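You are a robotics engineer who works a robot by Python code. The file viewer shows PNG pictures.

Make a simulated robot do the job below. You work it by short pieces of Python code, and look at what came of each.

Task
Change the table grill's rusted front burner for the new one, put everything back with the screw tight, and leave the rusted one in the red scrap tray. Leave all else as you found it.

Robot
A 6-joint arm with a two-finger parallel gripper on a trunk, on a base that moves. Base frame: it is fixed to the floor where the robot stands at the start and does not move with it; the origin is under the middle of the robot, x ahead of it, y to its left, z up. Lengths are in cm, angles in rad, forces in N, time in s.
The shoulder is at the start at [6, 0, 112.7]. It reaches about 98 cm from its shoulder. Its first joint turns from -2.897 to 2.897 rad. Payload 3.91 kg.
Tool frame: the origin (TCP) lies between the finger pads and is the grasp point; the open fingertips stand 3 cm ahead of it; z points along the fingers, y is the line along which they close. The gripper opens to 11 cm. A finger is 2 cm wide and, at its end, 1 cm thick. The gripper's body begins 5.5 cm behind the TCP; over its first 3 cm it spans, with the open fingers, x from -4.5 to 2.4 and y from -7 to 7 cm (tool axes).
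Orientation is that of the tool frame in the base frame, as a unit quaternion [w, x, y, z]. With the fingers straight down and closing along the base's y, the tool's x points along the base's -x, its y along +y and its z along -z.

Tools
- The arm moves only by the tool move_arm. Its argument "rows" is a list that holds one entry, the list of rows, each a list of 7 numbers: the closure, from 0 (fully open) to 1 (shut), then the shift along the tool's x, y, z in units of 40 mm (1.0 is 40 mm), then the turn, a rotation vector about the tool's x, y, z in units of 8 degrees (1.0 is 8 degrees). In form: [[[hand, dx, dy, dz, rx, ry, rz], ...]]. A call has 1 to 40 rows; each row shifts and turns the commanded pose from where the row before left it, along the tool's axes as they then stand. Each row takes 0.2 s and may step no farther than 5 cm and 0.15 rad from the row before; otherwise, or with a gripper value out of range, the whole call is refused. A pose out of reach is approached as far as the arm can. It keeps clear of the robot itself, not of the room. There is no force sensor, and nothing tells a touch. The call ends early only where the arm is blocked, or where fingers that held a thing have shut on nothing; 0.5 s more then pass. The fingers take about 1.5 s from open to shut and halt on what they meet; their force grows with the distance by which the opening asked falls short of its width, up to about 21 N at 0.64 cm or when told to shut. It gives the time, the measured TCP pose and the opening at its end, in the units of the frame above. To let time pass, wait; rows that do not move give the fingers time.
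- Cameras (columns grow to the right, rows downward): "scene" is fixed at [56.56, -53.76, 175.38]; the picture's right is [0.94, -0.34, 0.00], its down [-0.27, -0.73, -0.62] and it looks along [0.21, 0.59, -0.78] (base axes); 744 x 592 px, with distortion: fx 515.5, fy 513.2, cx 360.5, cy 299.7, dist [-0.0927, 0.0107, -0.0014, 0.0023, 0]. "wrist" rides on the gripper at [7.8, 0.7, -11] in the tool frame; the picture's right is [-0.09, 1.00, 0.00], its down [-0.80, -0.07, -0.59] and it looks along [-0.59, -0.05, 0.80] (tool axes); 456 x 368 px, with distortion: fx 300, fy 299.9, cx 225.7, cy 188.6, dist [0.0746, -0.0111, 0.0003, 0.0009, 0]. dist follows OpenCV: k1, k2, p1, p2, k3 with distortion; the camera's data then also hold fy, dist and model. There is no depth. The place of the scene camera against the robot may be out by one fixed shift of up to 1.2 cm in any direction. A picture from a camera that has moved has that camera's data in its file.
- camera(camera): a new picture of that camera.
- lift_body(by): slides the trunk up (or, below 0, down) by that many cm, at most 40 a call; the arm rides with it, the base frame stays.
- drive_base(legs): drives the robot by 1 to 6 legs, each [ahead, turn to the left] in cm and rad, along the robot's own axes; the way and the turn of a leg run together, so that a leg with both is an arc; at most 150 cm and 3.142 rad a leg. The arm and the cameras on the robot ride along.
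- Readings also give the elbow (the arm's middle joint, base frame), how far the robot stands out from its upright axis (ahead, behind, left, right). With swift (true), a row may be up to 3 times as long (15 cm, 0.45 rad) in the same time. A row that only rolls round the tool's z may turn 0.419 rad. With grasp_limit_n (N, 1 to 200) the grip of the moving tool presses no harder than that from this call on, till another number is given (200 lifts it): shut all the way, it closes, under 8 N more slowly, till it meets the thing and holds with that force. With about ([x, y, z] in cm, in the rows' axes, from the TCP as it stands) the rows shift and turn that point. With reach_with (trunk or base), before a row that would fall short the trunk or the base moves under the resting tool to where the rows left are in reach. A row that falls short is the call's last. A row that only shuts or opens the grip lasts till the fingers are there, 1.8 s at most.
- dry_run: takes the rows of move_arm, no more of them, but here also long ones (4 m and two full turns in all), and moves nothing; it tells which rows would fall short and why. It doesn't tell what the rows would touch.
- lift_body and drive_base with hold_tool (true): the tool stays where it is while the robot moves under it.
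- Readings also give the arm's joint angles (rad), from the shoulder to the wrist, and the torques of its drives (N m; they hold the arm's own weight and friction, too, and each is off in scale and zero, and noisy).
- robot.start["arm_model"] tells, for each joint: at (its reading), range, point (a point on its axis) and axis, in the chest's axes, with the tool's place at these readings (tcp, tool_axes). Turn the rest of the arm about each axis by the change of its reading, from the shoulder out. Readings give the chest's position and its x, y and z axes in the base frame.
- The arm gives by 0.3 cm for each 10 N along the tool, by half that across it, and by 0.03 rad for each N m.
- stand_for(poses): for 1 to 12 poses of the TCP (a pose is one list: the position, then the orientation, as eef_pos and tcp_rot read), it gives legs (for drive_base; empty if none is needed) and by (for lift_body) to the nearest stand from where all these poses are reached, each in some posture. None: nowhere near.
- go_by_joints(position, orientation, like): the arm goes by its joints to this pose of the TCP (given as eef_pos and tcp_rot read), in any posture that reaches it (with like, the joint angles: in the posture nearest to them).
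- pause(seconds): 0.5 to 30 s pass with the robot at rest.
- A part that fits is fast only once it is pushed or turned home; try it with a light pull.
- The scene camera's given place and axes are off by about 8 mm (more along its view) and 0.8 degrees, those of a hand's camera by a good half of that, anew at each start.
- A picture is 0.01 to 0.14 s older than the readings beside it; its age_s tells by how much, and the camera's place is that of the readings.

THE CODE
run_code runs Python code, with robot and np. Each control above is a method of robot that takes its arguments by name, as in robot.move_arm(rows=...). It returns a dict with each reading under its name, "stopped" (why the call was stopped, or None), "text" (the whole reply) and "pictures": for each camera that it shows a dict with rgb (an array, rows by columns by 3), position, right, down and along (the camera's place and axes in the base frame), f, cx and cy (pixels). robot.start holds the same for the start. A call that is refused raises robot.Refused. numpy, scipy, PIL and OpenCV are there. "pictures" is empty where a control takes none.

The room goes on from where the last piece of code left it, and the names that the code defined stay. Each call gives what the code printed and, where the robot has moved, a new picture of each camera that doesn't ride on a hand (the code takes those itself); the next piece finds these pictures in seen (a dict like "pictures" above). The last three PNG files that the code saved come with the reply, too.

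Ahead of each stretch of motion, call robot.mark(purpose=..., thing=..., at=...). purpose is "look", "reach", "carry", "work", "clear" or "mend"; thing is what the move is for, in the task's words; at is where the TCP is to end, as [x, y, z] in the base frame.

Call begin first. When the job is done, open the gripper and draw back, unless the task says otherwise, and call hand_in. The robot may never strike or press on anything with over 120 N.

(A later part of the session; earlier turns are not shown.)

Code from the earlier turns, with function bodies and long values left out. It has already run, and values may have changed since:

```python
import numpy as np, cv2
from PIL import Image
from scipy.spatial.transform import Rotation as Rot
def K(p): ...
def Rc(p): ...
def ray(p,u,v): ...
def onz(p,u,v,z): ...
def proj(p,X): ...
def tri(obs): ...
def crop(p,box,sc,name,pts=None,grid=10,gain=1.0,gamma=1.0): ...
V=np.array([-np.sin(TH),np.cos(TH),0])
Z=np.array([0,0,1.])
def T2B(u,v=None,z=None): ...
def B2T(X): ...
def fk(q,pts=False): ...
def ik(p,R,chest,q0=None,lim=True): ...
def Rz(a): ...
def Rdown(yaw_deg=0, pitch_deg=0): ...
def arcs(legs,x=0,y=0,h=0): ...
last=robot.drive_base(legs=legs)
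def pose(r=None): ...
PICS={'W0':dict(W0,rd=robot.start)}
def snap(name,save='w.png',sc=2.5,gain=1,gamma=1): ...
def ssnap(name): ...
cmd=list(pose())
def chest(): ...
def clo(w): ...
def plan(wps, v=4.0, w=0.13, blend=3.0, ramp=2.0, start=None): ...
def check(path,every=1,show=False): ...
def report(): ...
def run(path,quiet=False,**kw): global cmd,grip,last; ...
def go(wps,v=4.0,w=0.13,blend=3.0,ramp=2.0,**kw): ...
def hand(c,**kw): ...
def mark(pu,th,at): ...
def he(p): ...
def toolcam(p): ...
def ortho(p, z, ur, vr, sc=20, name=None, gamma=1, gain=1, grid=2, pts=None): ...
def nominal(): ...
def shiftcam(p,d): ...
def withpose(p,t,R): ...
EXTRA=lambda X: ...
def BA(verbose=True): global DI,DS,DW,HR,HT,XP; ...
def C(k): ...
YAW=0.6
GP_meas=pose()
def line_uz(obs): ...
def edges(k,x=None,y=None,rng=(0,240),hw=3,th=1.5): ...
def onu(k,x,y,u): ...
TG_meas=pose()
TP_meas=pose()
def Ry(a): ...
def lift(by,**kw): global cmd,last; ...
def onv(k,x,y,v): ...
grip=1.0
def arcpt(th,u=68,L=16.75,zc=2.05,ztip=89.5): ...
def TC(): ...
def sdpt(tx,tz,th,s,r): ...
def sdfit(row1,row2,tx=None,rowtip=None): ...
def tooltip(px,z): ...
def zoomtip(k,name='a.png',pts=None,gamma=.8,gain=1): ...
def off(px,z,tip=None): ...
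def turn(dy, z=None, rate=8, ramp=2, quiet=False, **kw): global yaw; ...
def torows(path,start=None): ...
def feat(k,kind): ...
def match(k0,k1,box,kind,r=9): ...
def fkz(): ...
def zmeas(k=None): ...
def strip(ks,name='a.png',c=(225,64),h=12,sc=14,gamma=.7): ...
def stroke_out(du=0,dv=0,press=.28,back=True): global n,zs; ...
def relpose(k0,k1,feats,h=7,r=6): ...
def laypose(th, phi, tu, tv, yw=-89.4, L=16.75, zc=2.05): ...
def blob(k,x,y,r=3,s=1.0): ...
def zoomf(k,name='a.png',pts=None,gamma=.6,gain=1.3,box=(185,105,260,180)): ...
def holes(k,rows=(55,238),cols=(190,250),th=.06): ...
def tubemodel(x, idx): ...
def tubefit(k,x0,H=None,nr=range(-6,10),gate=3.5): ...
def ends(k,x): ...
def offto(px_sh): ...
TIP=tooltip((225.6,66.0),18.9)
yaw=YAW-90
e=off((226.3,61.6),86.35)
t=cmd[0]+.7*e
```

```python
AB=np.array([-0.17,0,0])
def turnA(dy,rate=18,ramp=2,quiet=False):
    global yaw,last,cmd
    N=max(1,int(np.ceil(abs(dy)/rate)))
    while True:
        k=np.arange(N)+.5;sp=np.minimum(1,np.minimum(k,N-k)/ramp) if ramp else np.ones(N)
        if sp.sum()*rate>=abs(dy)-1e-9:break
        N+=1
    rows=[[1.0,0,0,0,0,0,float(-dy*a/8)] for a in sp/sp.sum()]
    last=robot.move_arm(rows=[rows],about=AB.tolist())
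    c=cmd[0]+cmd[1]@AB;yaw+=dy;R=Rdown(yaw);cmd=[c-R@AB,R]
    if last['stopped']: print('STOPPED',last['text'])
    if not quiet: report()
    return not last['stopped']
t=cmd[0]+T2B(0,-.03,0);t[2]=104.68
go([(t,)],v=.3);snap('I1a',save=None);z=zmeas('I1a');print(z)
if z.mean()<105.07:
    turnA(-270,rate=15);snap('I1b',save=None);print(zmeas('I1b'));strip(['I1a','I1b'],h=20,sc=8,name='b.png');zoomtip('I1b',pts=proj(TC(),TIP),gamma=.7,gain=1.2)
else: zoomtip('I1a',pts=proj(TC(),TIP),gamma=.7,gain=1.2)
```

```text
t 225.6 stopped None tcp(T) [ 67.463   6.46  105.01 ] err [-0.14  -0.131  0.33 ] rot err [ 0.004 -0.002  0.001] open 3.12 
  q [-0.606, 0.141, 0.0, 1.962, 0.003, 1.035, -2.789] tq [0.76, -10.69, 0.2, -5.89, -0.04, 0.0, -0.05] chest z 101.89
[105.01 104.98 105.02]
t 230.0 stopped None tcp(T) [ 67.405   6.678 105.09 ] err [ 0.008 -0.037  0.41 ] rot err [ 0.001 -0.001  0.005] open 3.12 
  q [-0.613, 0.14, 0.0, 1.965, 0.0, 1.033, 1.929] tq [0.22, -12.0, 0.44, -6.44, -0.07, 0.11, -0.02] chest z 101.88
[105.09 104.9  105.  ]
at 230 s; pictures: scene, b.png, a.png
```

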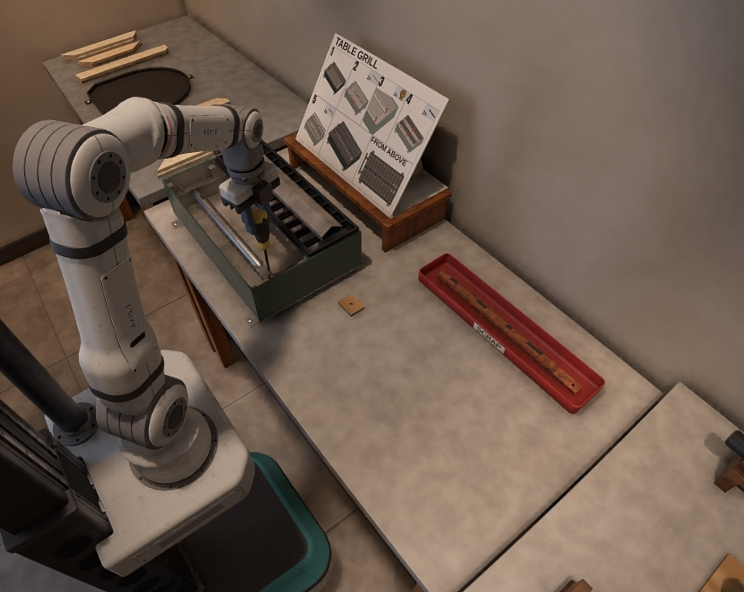

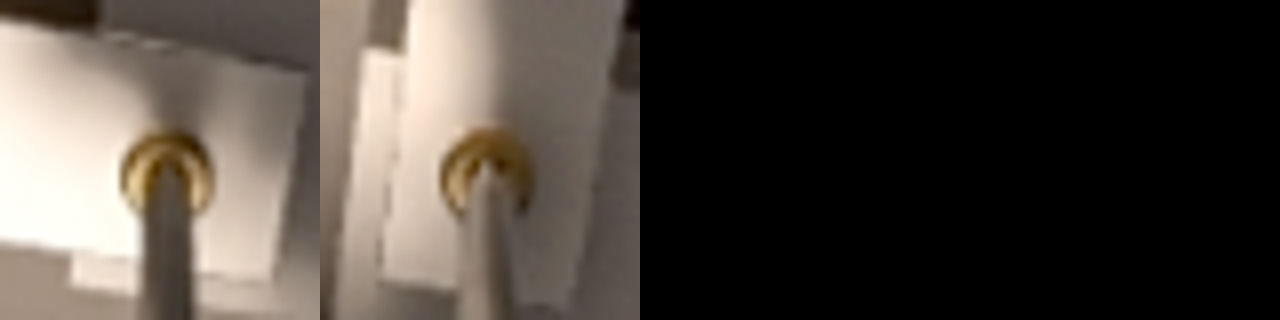

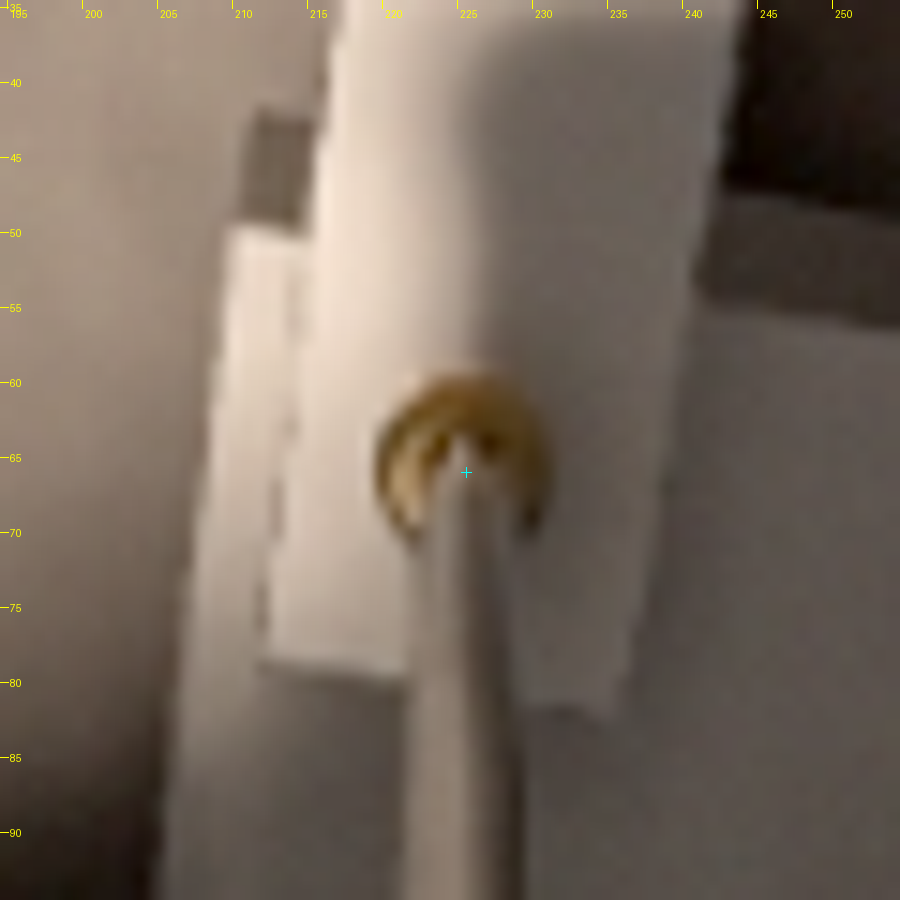

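```python
def headpx(k):
    # circle fit of the head's upper outline (yellow against steel)
    f=feat(k,'yel');best=None
    from scipy.ndimage import map_coordinates as mc
    a=np.radians(np.r_[np.arange(-125,126,10)])
    for x in np.arange(220,231,.1):
        for y in np.arange(57,70,.1):
            s=(mc(f,[y-4.9*1.1*np.cos(a),x+4.9*np.sin(a)],order=1)-mc(f,[y-6.7*1.1*np.cos(a),x+6.7*np.sin(a)],order=1)).mean()
            if best is None or s>best[0]: best=(s,x,y)
    return np.round(best[1:],1)
print([headpx(k) for k in ('F5','F6','I1a','I1b')])
ni=1;zs=104.94
def reseat(press=.28,back=270):
    global ni
    ni+=1;k='I%d'%ni
    t=cmd[0].copy();t[2]=zs+.8
    go([(t,)],v=.6,ramp=1,quiet=True);turnA(back,rate=23,quiet=True);snap(k+'h',save=None)
    ref=headpx('I%db'%(ni-1));dz=zmeas(k+'h').mean()-zs
    d=headpx(k+'h')-(ref+[0,-2.95*dz]);e=cmd[1]@np.array([-d[1]/11.5,d[0]/10.6,0]);e[2]=0;print('offset',B2T(e))
    if np.linalg.norm(e)>.25: zoomtip(k+'h');return False
    t=cmd[0]+.6*e;t[2]=zs-press
    go([(t,)],v=.4,ramp=1);snap(k+'a',save=None);z=zmeas(k+'a');print('seated',z,headpx(k+'a'),ref)
    return z.mean()<zs+.17
if reseat():
    turnA(-270);snap('I2b',save=None);print(zmeas('I2b'))
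    strip(['I1b','I2h','I2a','I2b'],h=16,sc=10,name='b.png')
```

```text
[array([226.3,  61.7]), array([226.3,  65.8]), array([225.5,  66. ]), array([225.4,  66.2])]
offset [ 0.008 -0.076  0.   ]
t 235.1 stopped None tcp(T) [ 67.501   6.449 104.89 ] err [-0.107 -0.097  0.23 ] rot err [0.002 0.004 0.001] open 3.12 
  q [-0.604, 0.145, 0.0, 1.96, 0.005, 1.038, -2.791] tq [0.98, -9.47, 0.65, -5.03, -0.13, -0.05, -0.05] chest z 101.9
seated [104.89 104.89 104.9 ] [225.7  65.3] [225.4  66.2]
t 239.0 stopped None tcp(T) [ 67.367   6.354 104.86 ] err [-0.035 -0.315  0.2  ] rot err [ 0.006  0.003 -0.004] open 3.12 
  q [-0.607, 0.14, 0.0, 1.967, 0.007, 1.031, 1.927] tq [-0.33, -12.11, 0.15, -5.99, -0.13, 0.1, 0.04] chest z 101.88
[104.86 104.84 104.95]
at 239 s; pictures: scene, b.png
```

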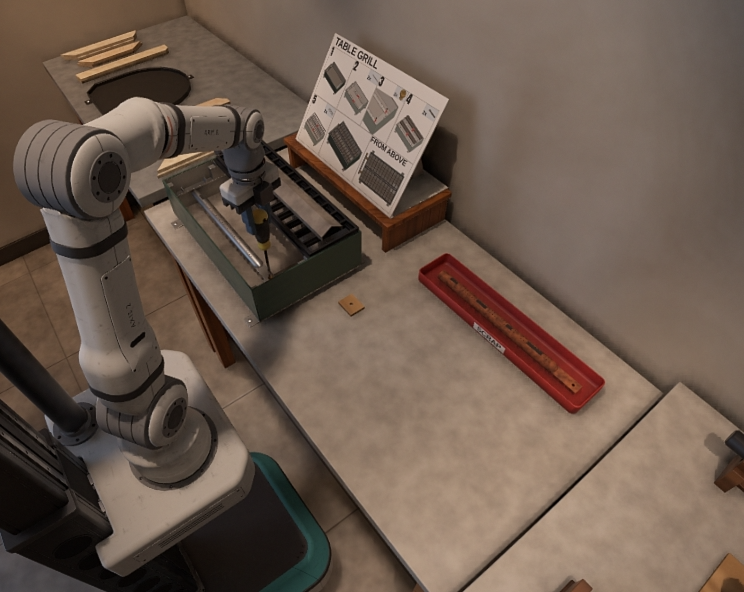

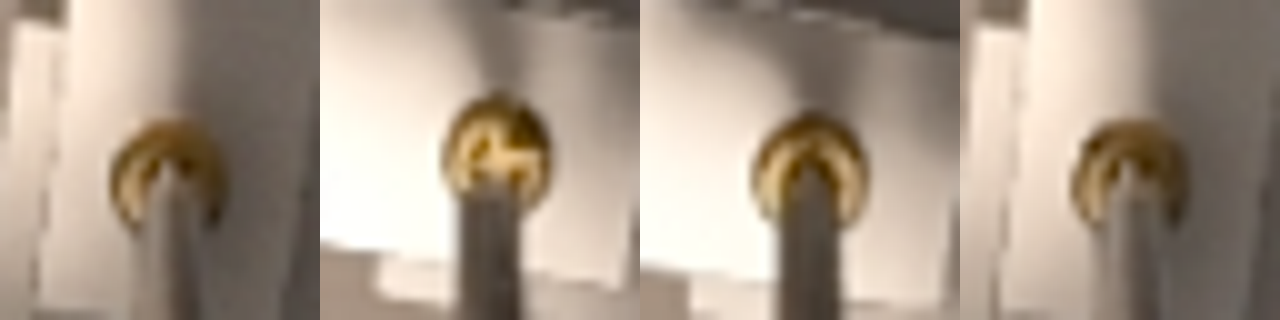

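```python
zs=104.86
def autofeats(k):
    out=[]
    for nme in ('tabF','tabB','shF','pegF','pegF2','pegB','gdF','gdF2','gdB','gdB2','rimFR','divR','h0B','h2B','blkH'):
        x,y=proj(C(k),XP[nme])[0]
        if 16<x<440 and 16<y<215 and not(165<x<285 and y>88): out.append((int(round(x)),int(round(y)),XP[nme][2]))
    for u in (75.6,78.8):
        for v in (1.4,5.1,8.8):
            x,y=proj(C(k),T2B(u,v,93.9))[0]
            if 16<x<440 and 16<y<215 and not(150<x<300 and y>88): out.append((int(round(x)),int(round(y)),93.9))
    return out
FB=autofeats('I1b');print(len(FB),relpose('I1b','I2b',FB))
if reseat():
    turnA(-270);snap('I3b',save=None);print(zmeas('I3b'),relpose('I1b','I3b',FB),match('I1b','I3b',(205,158,238,180),'g'))
    strip(['I2b','I3h','I3a','I3b'],h=16,sc=10,name='b.png')
```

```text
14 (array([-0.009,  0.001, -0.08 ]), 14, 0.39)
offset [-0.155  0.156  0.   ]
t 244.4 stopped None tcp(T) [ 67.444   6.299 104.76 ] err [-0.071 -0.34   0.18 ] rot err [ 0.006 -0.002  0.003] open 3.12 
  q [-0.606, 0.141, 0.0, 1.967, 0.003, 1.03, -2.791] tq [-0.26, -11.12, 0.69, -5.05, -0.3, 0.16, 0.0] chest z 101.9
seated [104.76 104.82 104.95] [225.5  66. ] [225.5  66.1]
t 248.2 stopped None tcp(T) [ 67.251   6.621 104.82 ] err [-0.057 -0.141  0.24 ] rot err [ 0.004 -0.004 -0.001] open 3.12 
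  q [-0.613, 0.138, 0.0, 1.972, 0.0, 1.025, 1.936] tq [0.45, -12.28, 0.11, -5.85, -0.01, 0.03, 0.01] chest z 101.88
[104.82 104.75 104.93] (array([-0.002,  0.028, -0.134]), 14, 0.62) (array([ 0.091, -0.035]), 0.9993813037872314)
at 248 s; pictures: scene, b.png
```

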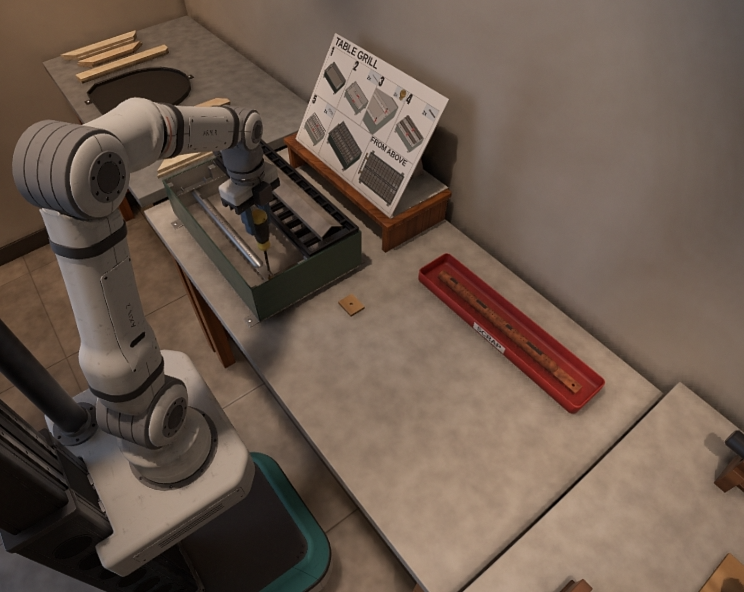

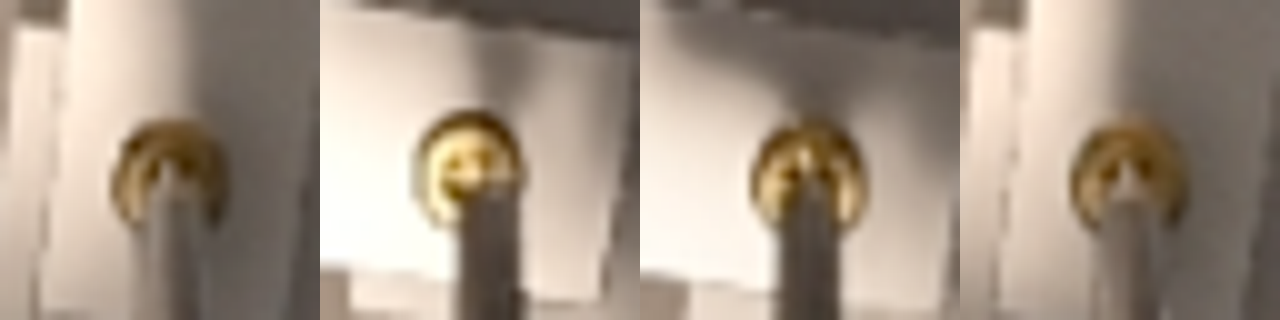

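```python
zs=104.79
def lag(): return float(Rot.from_matrix(pose()[1]@cmd[1].T).as_rotvec()[2])
def state(k):
    snap(k,save=None);m=match('I3b',k,(205,158,238,180),'g')[0]
    print(k,'yaw',round(yaw,1),'tq7',last['joint torques'][6],'tq2',last['joint torques'][1],'lag',round(lag(),3),'z',zmeas(k),'open',last['opening'],'handle',m.round(2));return last['joint torques'][6],m
if reseat(press=.45):
    for j,dy in enumerate((-150,-40,-30,-20,-15,-15,-15,-15,-15)):
        turnA(dy,rate=15 if j==0 else 8,ramp=2 if j==0 else 1,quiet=True);tq,m=state('J%d'%j)
        if tq>.17 or abs(m[0])>1.5 or lag()>.012: break
    strip(['I4a']+['J%d'%i for i in range(j+1)],h=16,sc=10,name='b.png')
```

```text
offset [-0.003  0.096  0.   ]
t 253.6 stopped None tcp(T) [ 67.499   6.543 104.74 ] err [-0.013 -0.153  0.4  ] rot err [ 0.     0.    -0.003] open 3.12 
  q [-0.609, 0.147, 0.0, 1.963, 0.0, 1.031, -2.779] tq [0.92, -8.38, 0.18, -4.18, -0.29, -0.14, -0.08] chest z 101.9
seated [104.74 104.71 104.78] [225.4  66.2] [225.4  66.2]
J0 yaw 44.1 tq7 -0.03 tq2 -10.6 lag -0.001 z [104.75 104.69 104.7 ] open 3.12 handle [ 3.71 -0.22]
at 256 s; pictures: scene, b.png
```

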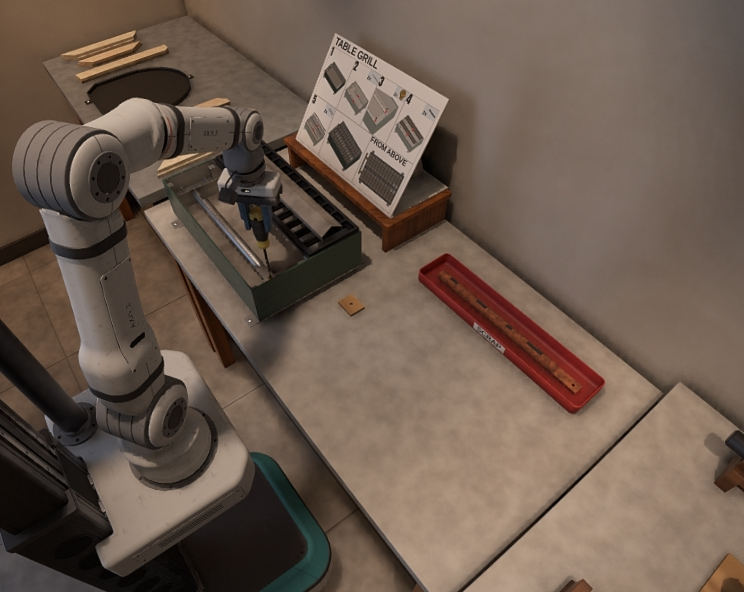

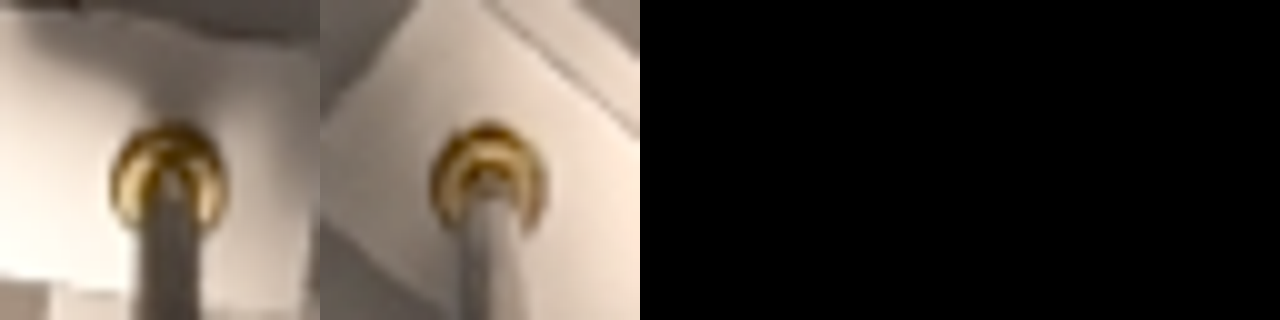

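```python
def hstrip(ks,name='a.png'):
    a=np.hstack([PICS[k]['rgb'][50:240,180:270] for k in ks]);crop(a,(0,0,a.shape[1],190),min(5,1400/a.shape[1]),name,gamma=.7,grid=10)
hstrip(['I3b','I4a','J0'])
print([match('I3b',k,(190,156,258,182),'yel')[0] for k in ('I4a','J0')])
```

```text
[array([ 0.8  , -0.097]), array([ 2.151, -0.129])]
at 256 s; pictures: a.png
```

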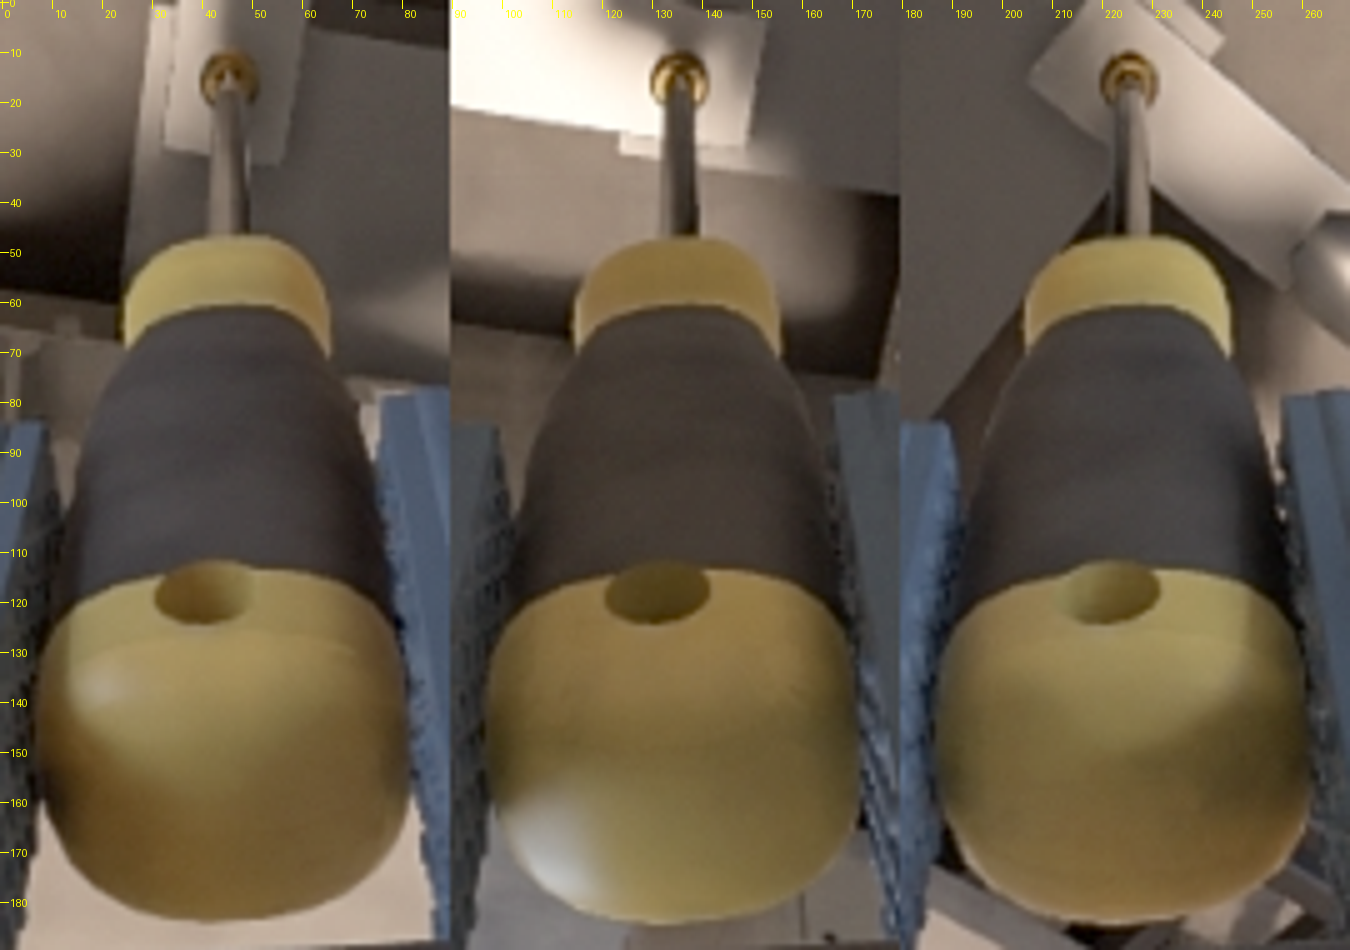

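```python
for j,dy in enumerate((-45,-30,-20,-15,-15,-15,-15),1):
    turnA(dy,rate=10,ramp=1,quiet=True);tq,m=state('J%d'%j)
    if tq>.15 or last['opening']>3.17 or lag()>.012 or zmeas('J%d'%j).mean()>104.85: break
strip(['J%d'%i for i in range(j+1)],h=16,sc=10,name='b.png');hstrip(['I3b','J%d'%(j-1),'J%d'%j])
```

```text
J1 yaw -0.9 tq7 0.05 tq2 -11.81 lag 0.003 z [104.74 104.6  104.73] open 3.12 handle [ 2.09 -0.14]
J2 yaw -30.9 tq7 0.01 tq2 -9.34 lag 0.003 z [104.59 104.71 104.75] open 3.12 handle [ 0.4  -0.05]
J3 yaw -50.9 tq7 0.0 tq2 -10.66 lag 0.004 z [104.58 104.68 104.76] open 3.12 handle [ 0.11 -0.05]
J4 yaw -65.9 tq7 0.04 tq2 -9.79 lag -0.001 z [104.72 104.62 104.72] open 3.12 handle [-0.04 -0.02]
J5 yaw -80.9 tq7 0.01 tq2 -9.71 lag 0.004 z [104.72 104.64 104.77] open 3.12 handle [-0.09  0.04]
J6 yaw -95.9 tq7 0.23 tq2 -10.9 lag 0.011 z [104.67 104.65 104.77] open 3.12 handle [0.41 0.07]
at 263 s; pictures: scene, b.png, a.png
```

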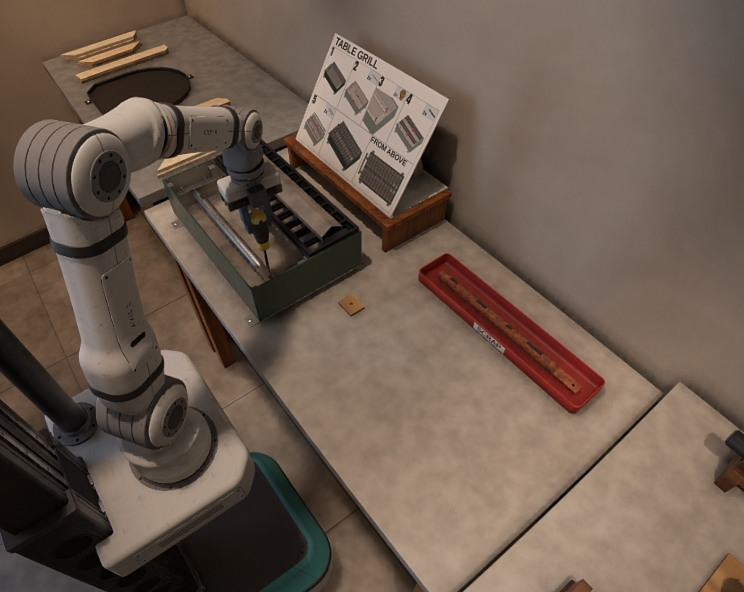

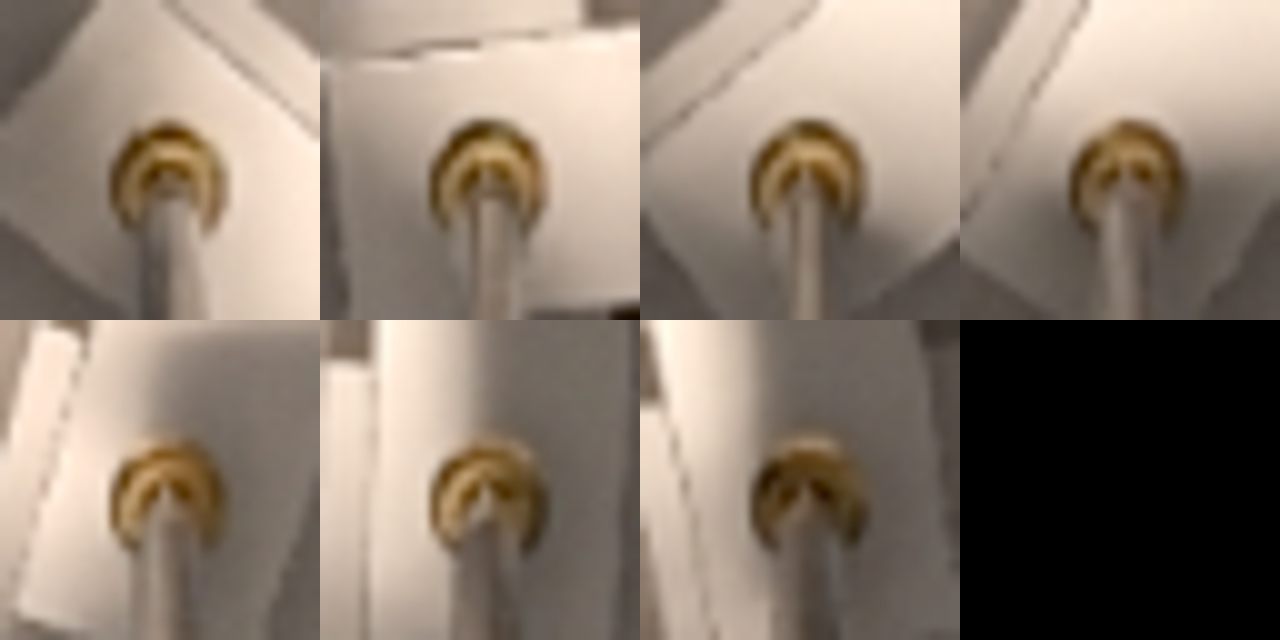

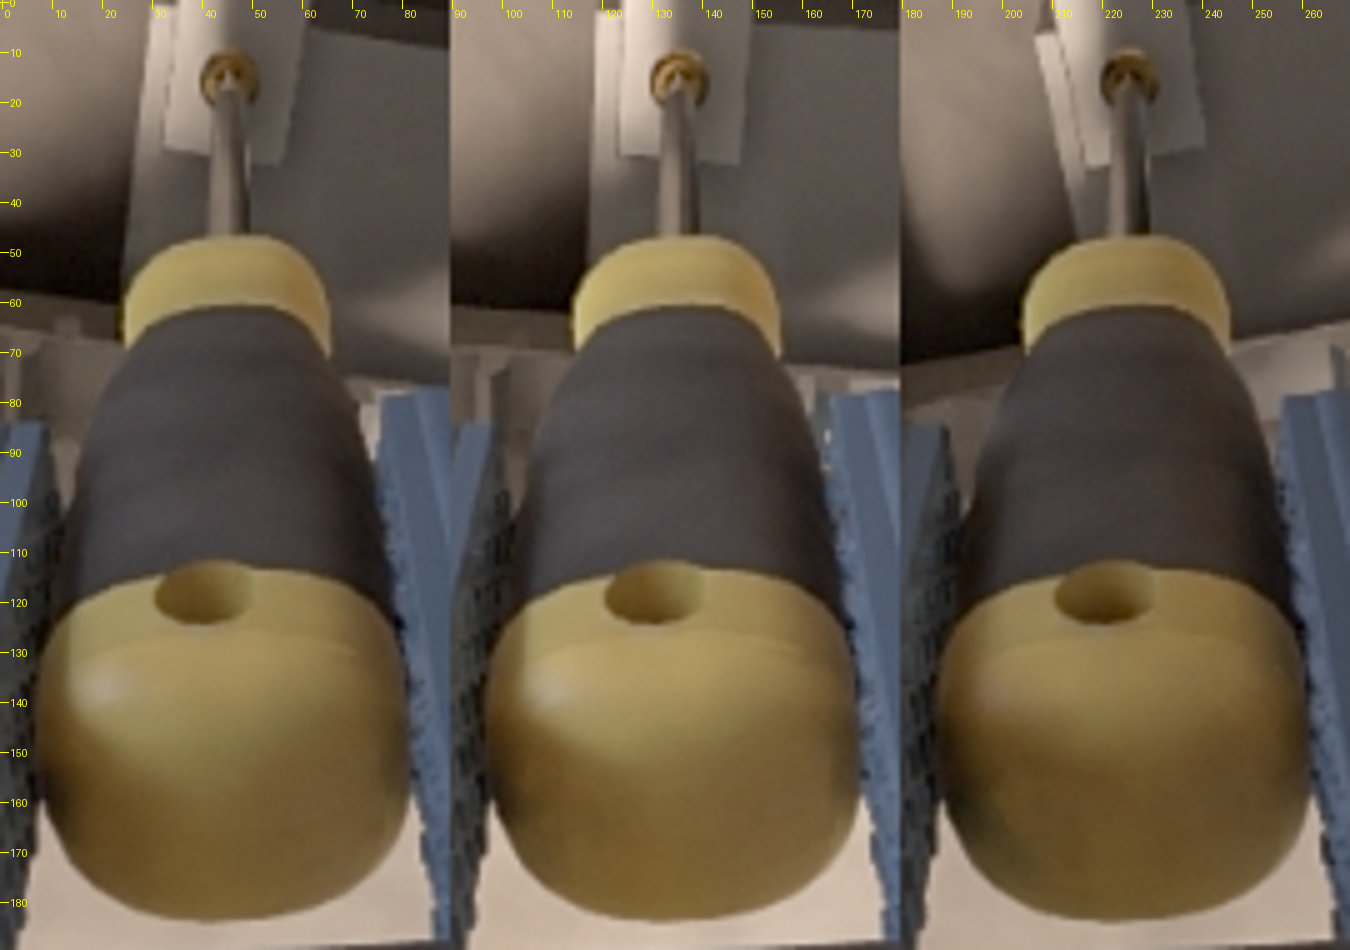

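```python
go([(cmd[0]-Z*.15,)],v=.3,quiet=True)
for j in (7,8):
    turnA(-4,rate=3,ramp=1,quiet=True);tq,m=state('J%d'%j)
    if tq>.42 or last['opening']>3.17 or zmeas('J%d'%j).mean()>104.85: break
strip(['J%d'%i for i in range(5,j+1)],h=16,sc=10,name='b.png');hstrip(['J6','J%d'%(j-1),'J%d'%j])
```

```text
J7 yaw -99.9 tq7 0.19 tq2 -9.36 lag 0.012 z [104.69 104.62 104.66] open 3.12 handle [0.4  0.02]
J8 yaw -103.9 tq7 0.2 tq2 -9.29 lag 0.01 z [104.69 104.72 104.71] open 3.12 handle [ 0.38 -0.06]
at 265 s; pictures: scene, b.png, a.png
```

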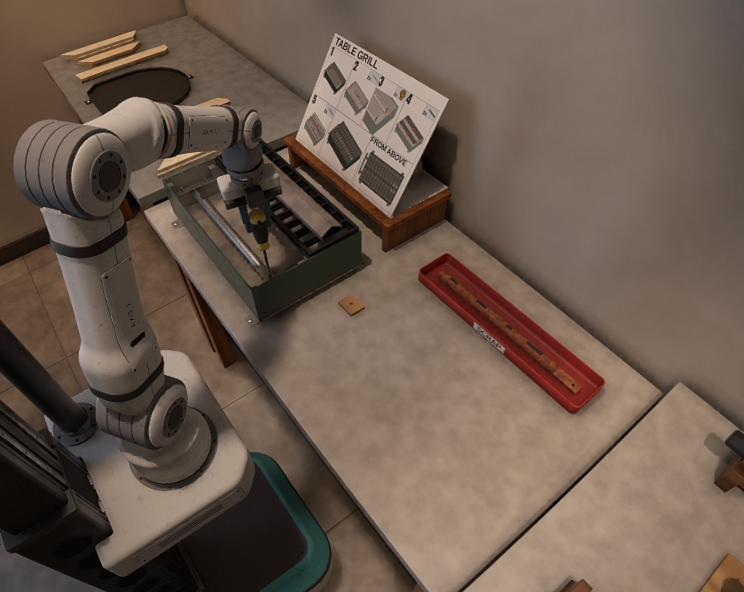

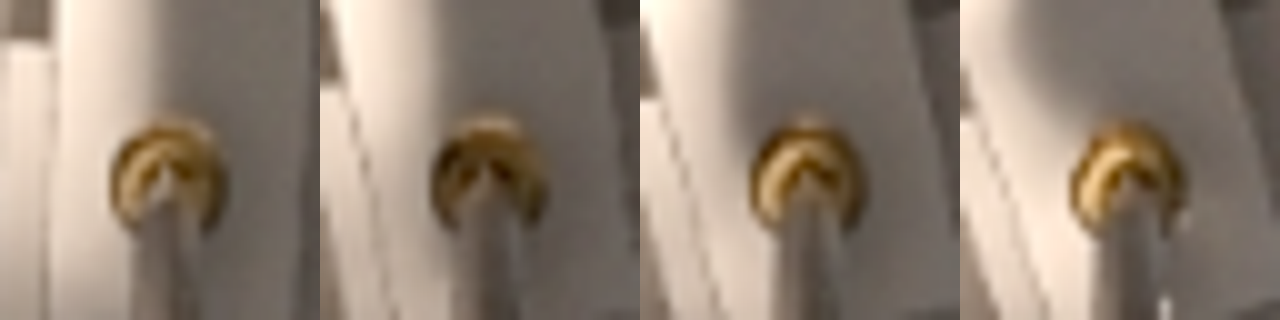

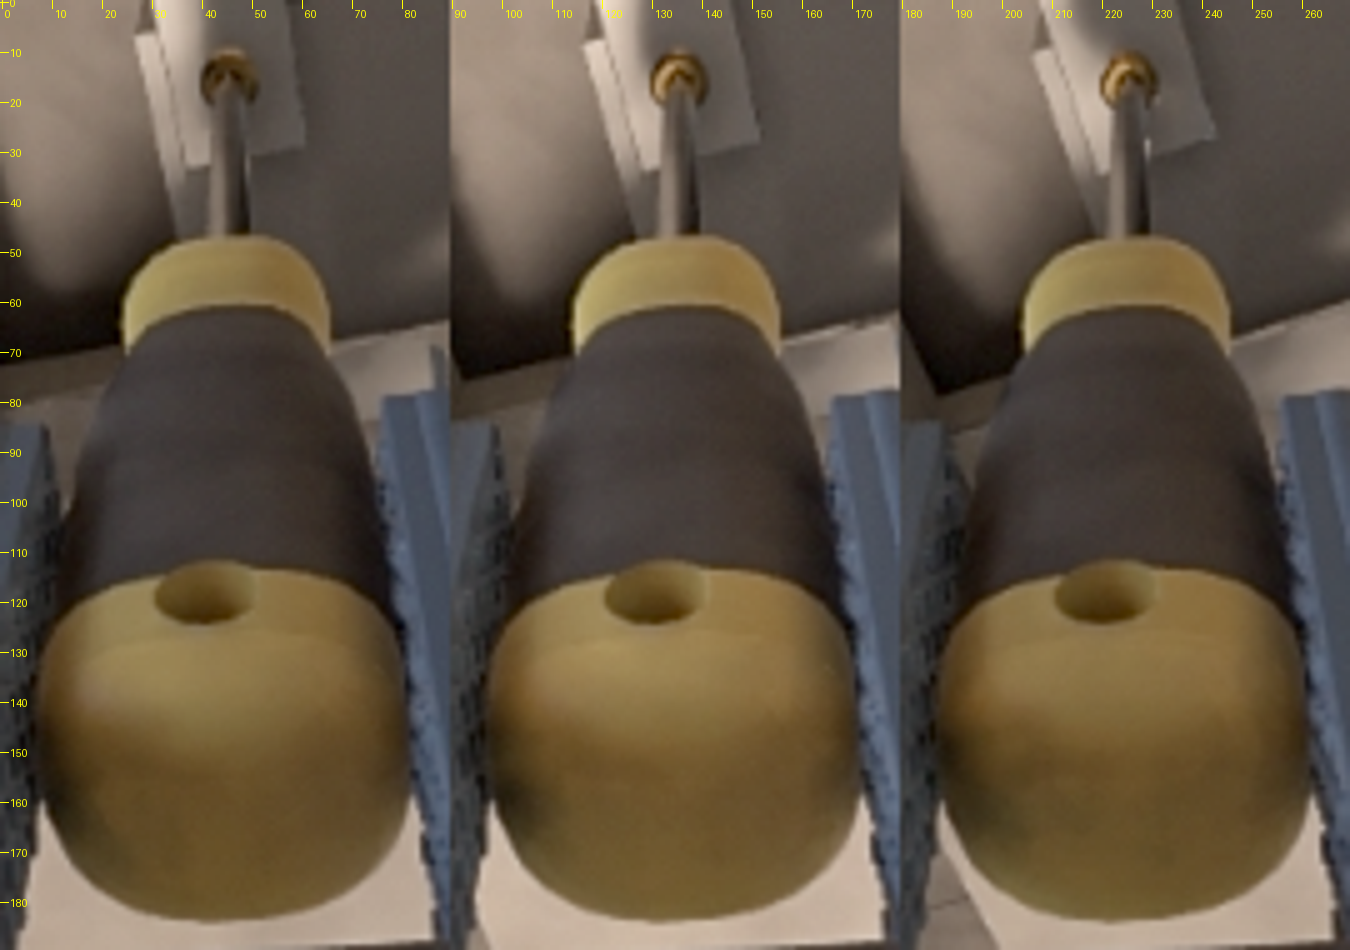

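```python
t=cmd[0].copy();t[2]=106.3
go([(t,)],v=.6,ramp=1);snap('J9',save=None)
def crossang(k,z=86.05,name=None):
    c=C(k);hp=headpx(k);X=B2T(onz(c,*hp,z));a=ortho(c,z,(X[0]-.8,X[0]+.8),(X[1]-.8,X[1]+.8),250)[:399,:399]
    a=(np.clip(a/np.percentile(a,99),0,1)**.9*255).astype(np.uint8);return a
Image.fromarray(np.hstack([crossang(k) for k in ('F4','J8','J9')])).save('a.png');zoomtip('J9','b.png')
```

```text
t 266.6 stopped None tcp(T) [ 67.301   6.846 106.52 ] err [-0.088  0.026  0.22 ] rot err [ 0.001 -0.002  0.   ] open 3.12 
  q [-0.614, 0.129, 0.0, 1.937, 0.002, 1.075, 2.423] tq [0.26, -13.95, 0.57, -7.68, -0.12, 0.07, -0.07] chest z 101.95
at 267 s; pictures: scene, a.png, b.png
```

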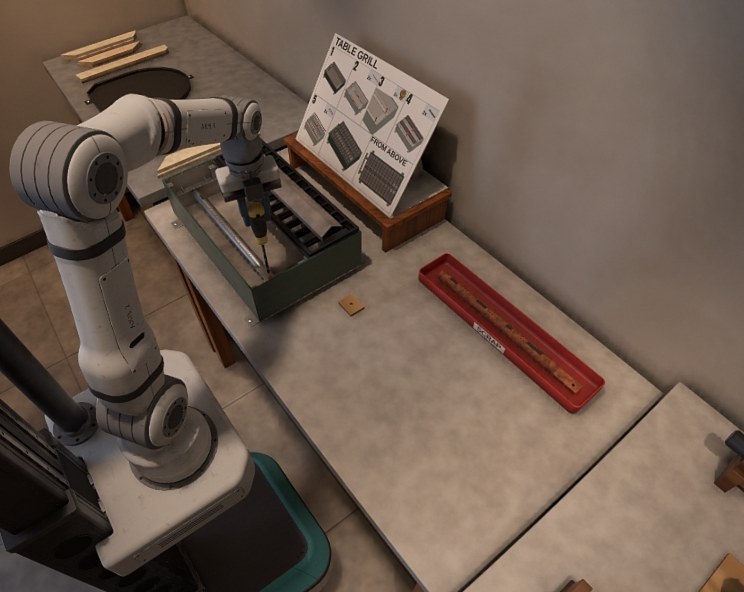

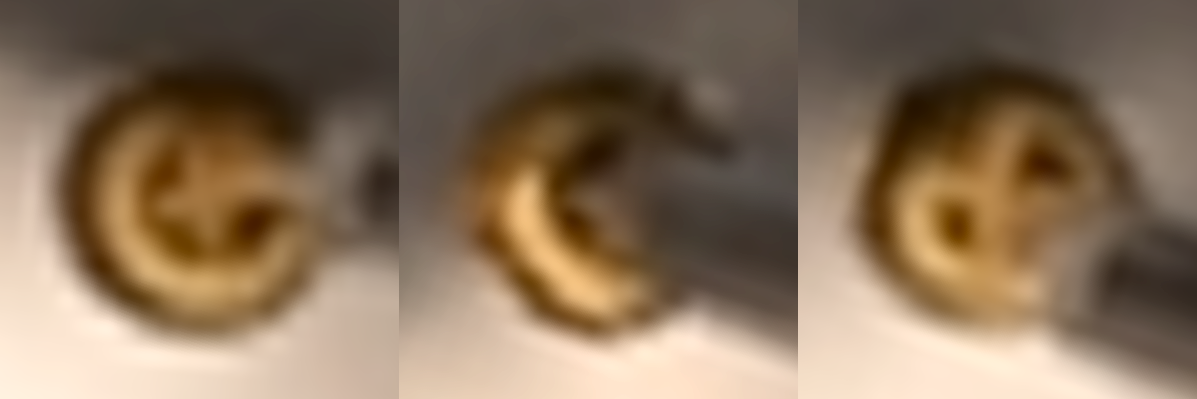

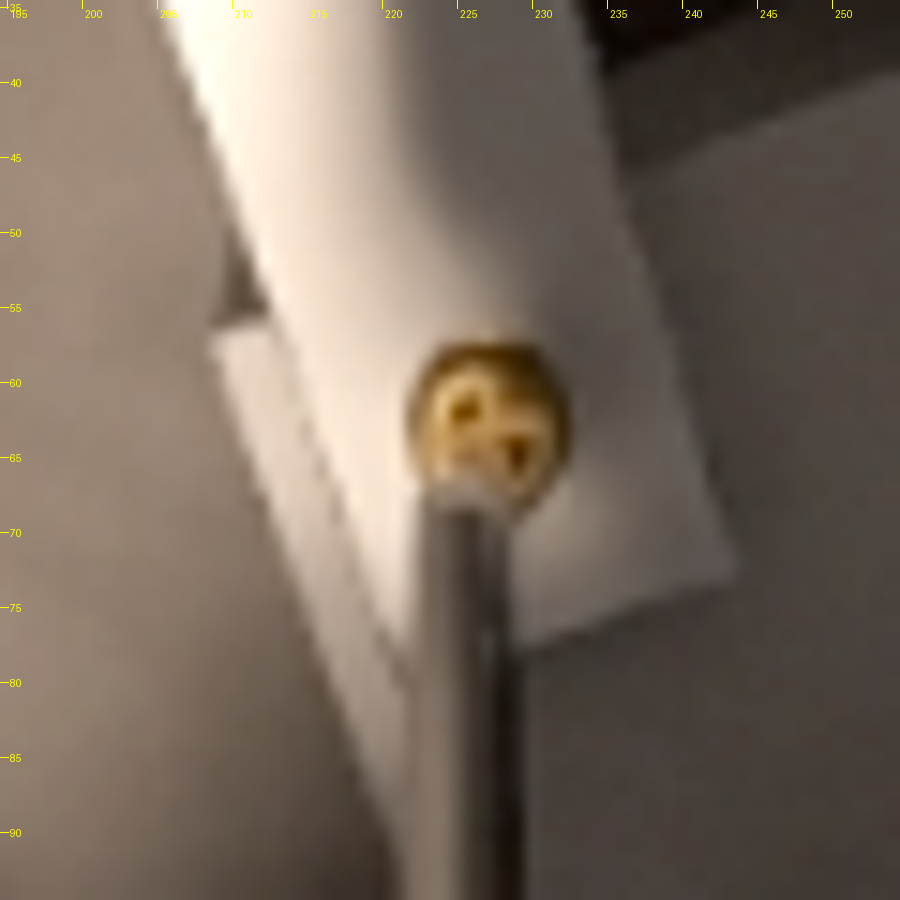

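```python
ref=headpx('J8');dz=zmeas('J9').mean()-104.69
d=headpx('J9')-(ref+[0,-2.95*dz]);e=cmd[1]@np.array([-d[1]/11.5,d[0]/10.6,0]);e[2]=0;print('offset',B2T(e))
t=cmd[0]+.6*e;t[2]=105.3
go([(t,)],v=.5,ramp=1);snap('K0',save=None)
dz=zmeas('K0').mean()-104.69
d=headpx('K0')-(ref+[0,-2.95*dz]);e=cmd[1]@np.array([-d[1]/11.5,d[0]/10.6,0]);e[2]=0;print('offset',B2T(e))
if np.linalg.norm(e)<.18:
    t=cmd[0]+.6*e;t[2]=104.2
    go([(t,)],v=.4,ramp=1);state('K1');j=1
    if zmeas('K1').mean()<104.82:
        for j in (2,3,4):
            turnA(-5,rate=3,ramp=1,quiet=True);tq,m=state('K%d'%j)
            if tq>.36 or last['opening']>3.17 or zmeas('K%d'%j).mean()>104.85: break
    strip(['K%d'%i for i in range(1,j+1)],h=16,sc=10,name='b.png');hstrip(['K1','K%d'%(j-1),'K%d'%j])
```

```text
offset [ 0.116 -0.237  0.   ]
t 267.7 stopped None tcp(T) [ 67.352   6.642 105.31 ] err [-0.107 -0.036  0.01 ] rot err [ 0.001 -0.002  0.002] open 3.12 
  q [-0.609, 0.138, 0.0, 1.957, 0.002, 1.045, 2.416] tq [0.25, -13.7, 0.19, -7.36, -0.1, 0.01, 0.03] chest z 101.94
offset [-0.038  0.044  0.   ]
t 268.9 stopped None tcp(T) [ 67.39    6.661 104.74 ] err [-0.046 -0.043  0.54 ] rot err [ 0.005 -0.004  0.002] open 3.12 
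  q [-0.611, 0.145, 0.0, 1.969, 0.002, 1.023, 2.416] tq [0.58, -7.59, 0.54, -2.35, 0.08, 0.08, 0.1] chest z 101.93
K1 yaw -103.9 tq7 0.1 tq2 -7.59 lag 0.002 z [104.74 104.65 104.74] open 3.12 handle [ 0.34 -0.08]
K2 yaw -108.9 tq7 0.27 tq2 -7.61 lag 0.017 z [104.72 104.66 104.68] open 3.12 handle [ 0.66 -0.06]
K3 yaw -113.9 tq7 0.3 tq2 -8.44 lag 0.012 z [104.7  104.68 104.74] open 3.12 handle [ 1.27 -0.08]
K4 yaw -118.9 tq7 0.37 tq2 -9.19 lag 0.016 z [104.7  104.66 104.78] open 3.12 handle [ 1.53 -0.07]
at 272 s; pictures: scene, b.png, a.png
```

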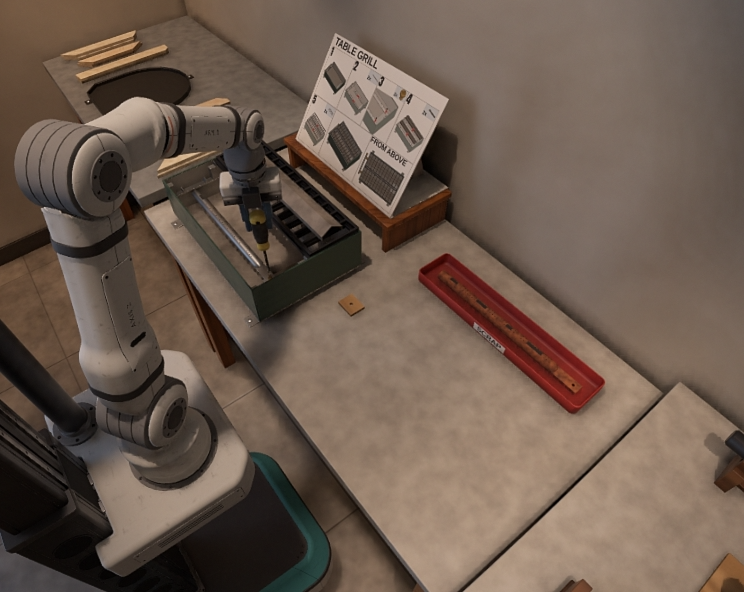

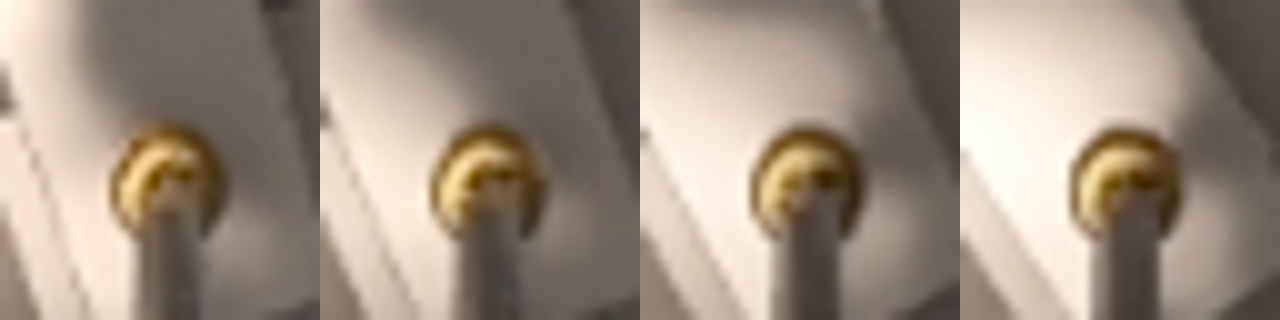

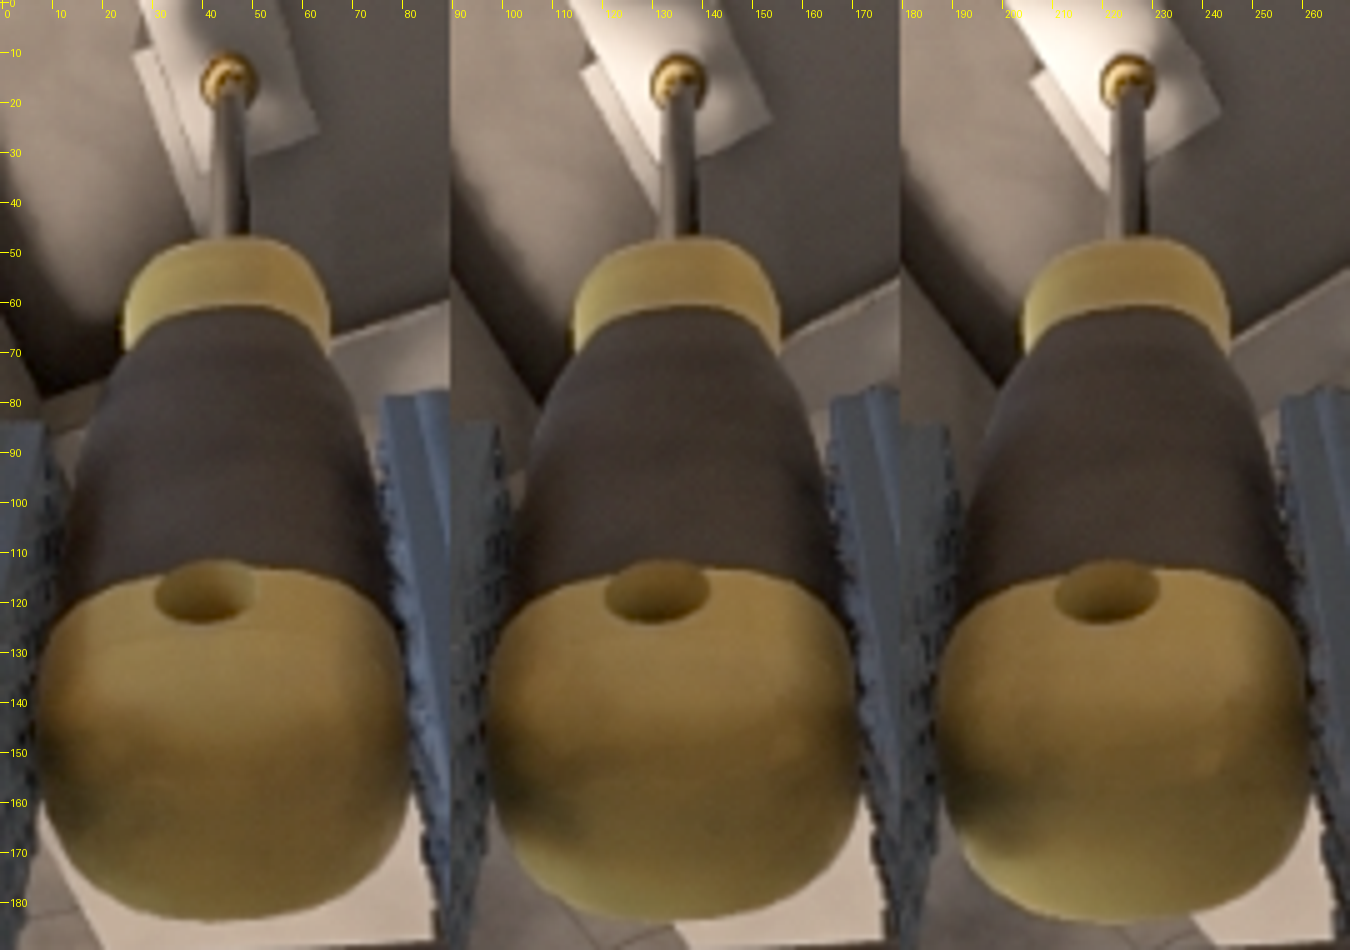

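```python
import inspect
print(B2T(cmd[0]), yaw, grip)
print(last['text'][:1500])
print(TG_meas,TP_meas,GP_meas)
```

```text
[ 67.477   6.688 104.2  ] -118.9 1.0
t: 271.6
eef_pos: [62.33, 26.4, 104.7]
tcp_rot: [-0.003, 0.77, 0.638, 0.002]
opening: 3.12
joint angles: [-0.607, 0.145, 0.0, 1.967, 0.005, 1.025, 2.66]
joint torques: [1.08, -9.19, 0.62, -3.7, 0.0, 0.08, 0.37]
elbow: [41.45, -0.25, 141.05]
joints allow a turn about the tool's z of: [0.349, -5.585]
trunk travel left (down, up): [-44.4, 16.6]
robot x, y, heading: [30.46, -9.36, 0.299]
stands out: [48.0, 26.0, 33.9, 26.3]
chest position: [29.96, -9.64, 101.9]
chest axes: [[0.956, 0.2934, 0.0005], [-0.2934, 0.956, 0.0002], [-0.0004, -0.0003, 1.0]]
(array([57.21, 42.52, 90.74]), array([[-0.306,  0.952,  0.001],
       [ 0.952,  0.306,  0.002],
       [ 0.001,  0.002, -1.   ]])) (array([70.87, 48.74, 97.18]), array([[-0.306,  0.952,  0.001],
       [ 0.952,  0.306,  0.002],
       [ 0.001,  0.002, -1.   ]])) (array([70.66, 46.69, 96.31]), array([[-0.954, -0.301,  0.008],
       [-0.301,  0.954, -0.001],
       [-0.008, -0.003, -1.   ]]))
at 272 s; pictures: none, as the robot has not moved
```

```python
mark('work','tighten the screw',cmd[0])
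turnA(-6,rate=3,ramp=1)
tq,m=state('K5')
if tq<0.45 and np.abs(m).max()<1.5:
    turnA(-6,rate=3,ramp=1)
    tq,m=state('K6')
snap('K7')
```

```text
t 272.4 stopped None tcp(T) [ 67.335   6.689 104.7  ] err [-0.157  0.01   0.5  ] rot err [ 0.004 -0.005  0.021] open 3.12 
  q [-0.609, 0.145, 0.0, 1.967, 0.0, 1.025, 2.766] tq [0.32, -8.3, 0.6, -2.78, 0.2, 0.06, 0.42] chest z 101.91
K5 yaw -124.9 tq7 0.42 tq2 -8.3 lag 0.021 z [104.7  104.67 104.72] open 3.12 handle [1.28 0.16]
t 273.4 stopped None tcp(T) [ 67.628   6.619 104.6  ] err [ 0.121 -0.049  0.4  ] rot err [ 0.003 -0.003  0.02 ] open 3.12 
  q [-0.609, 0.145, 0.0, 1.967, 0.0, 1.026, 2.871] tq [0.57, -8.65, 0.33, -4.14, 0.11, 0.08, 0.53] chest z 101.9
K6 yaw -130.9 tq7 0.53 tq2 -8.65 lag 0.02 z [104.6  104.66 104.77] open 3.12 handle [1.5  0.35]
at 273 s; pictures: scene, w.png
```

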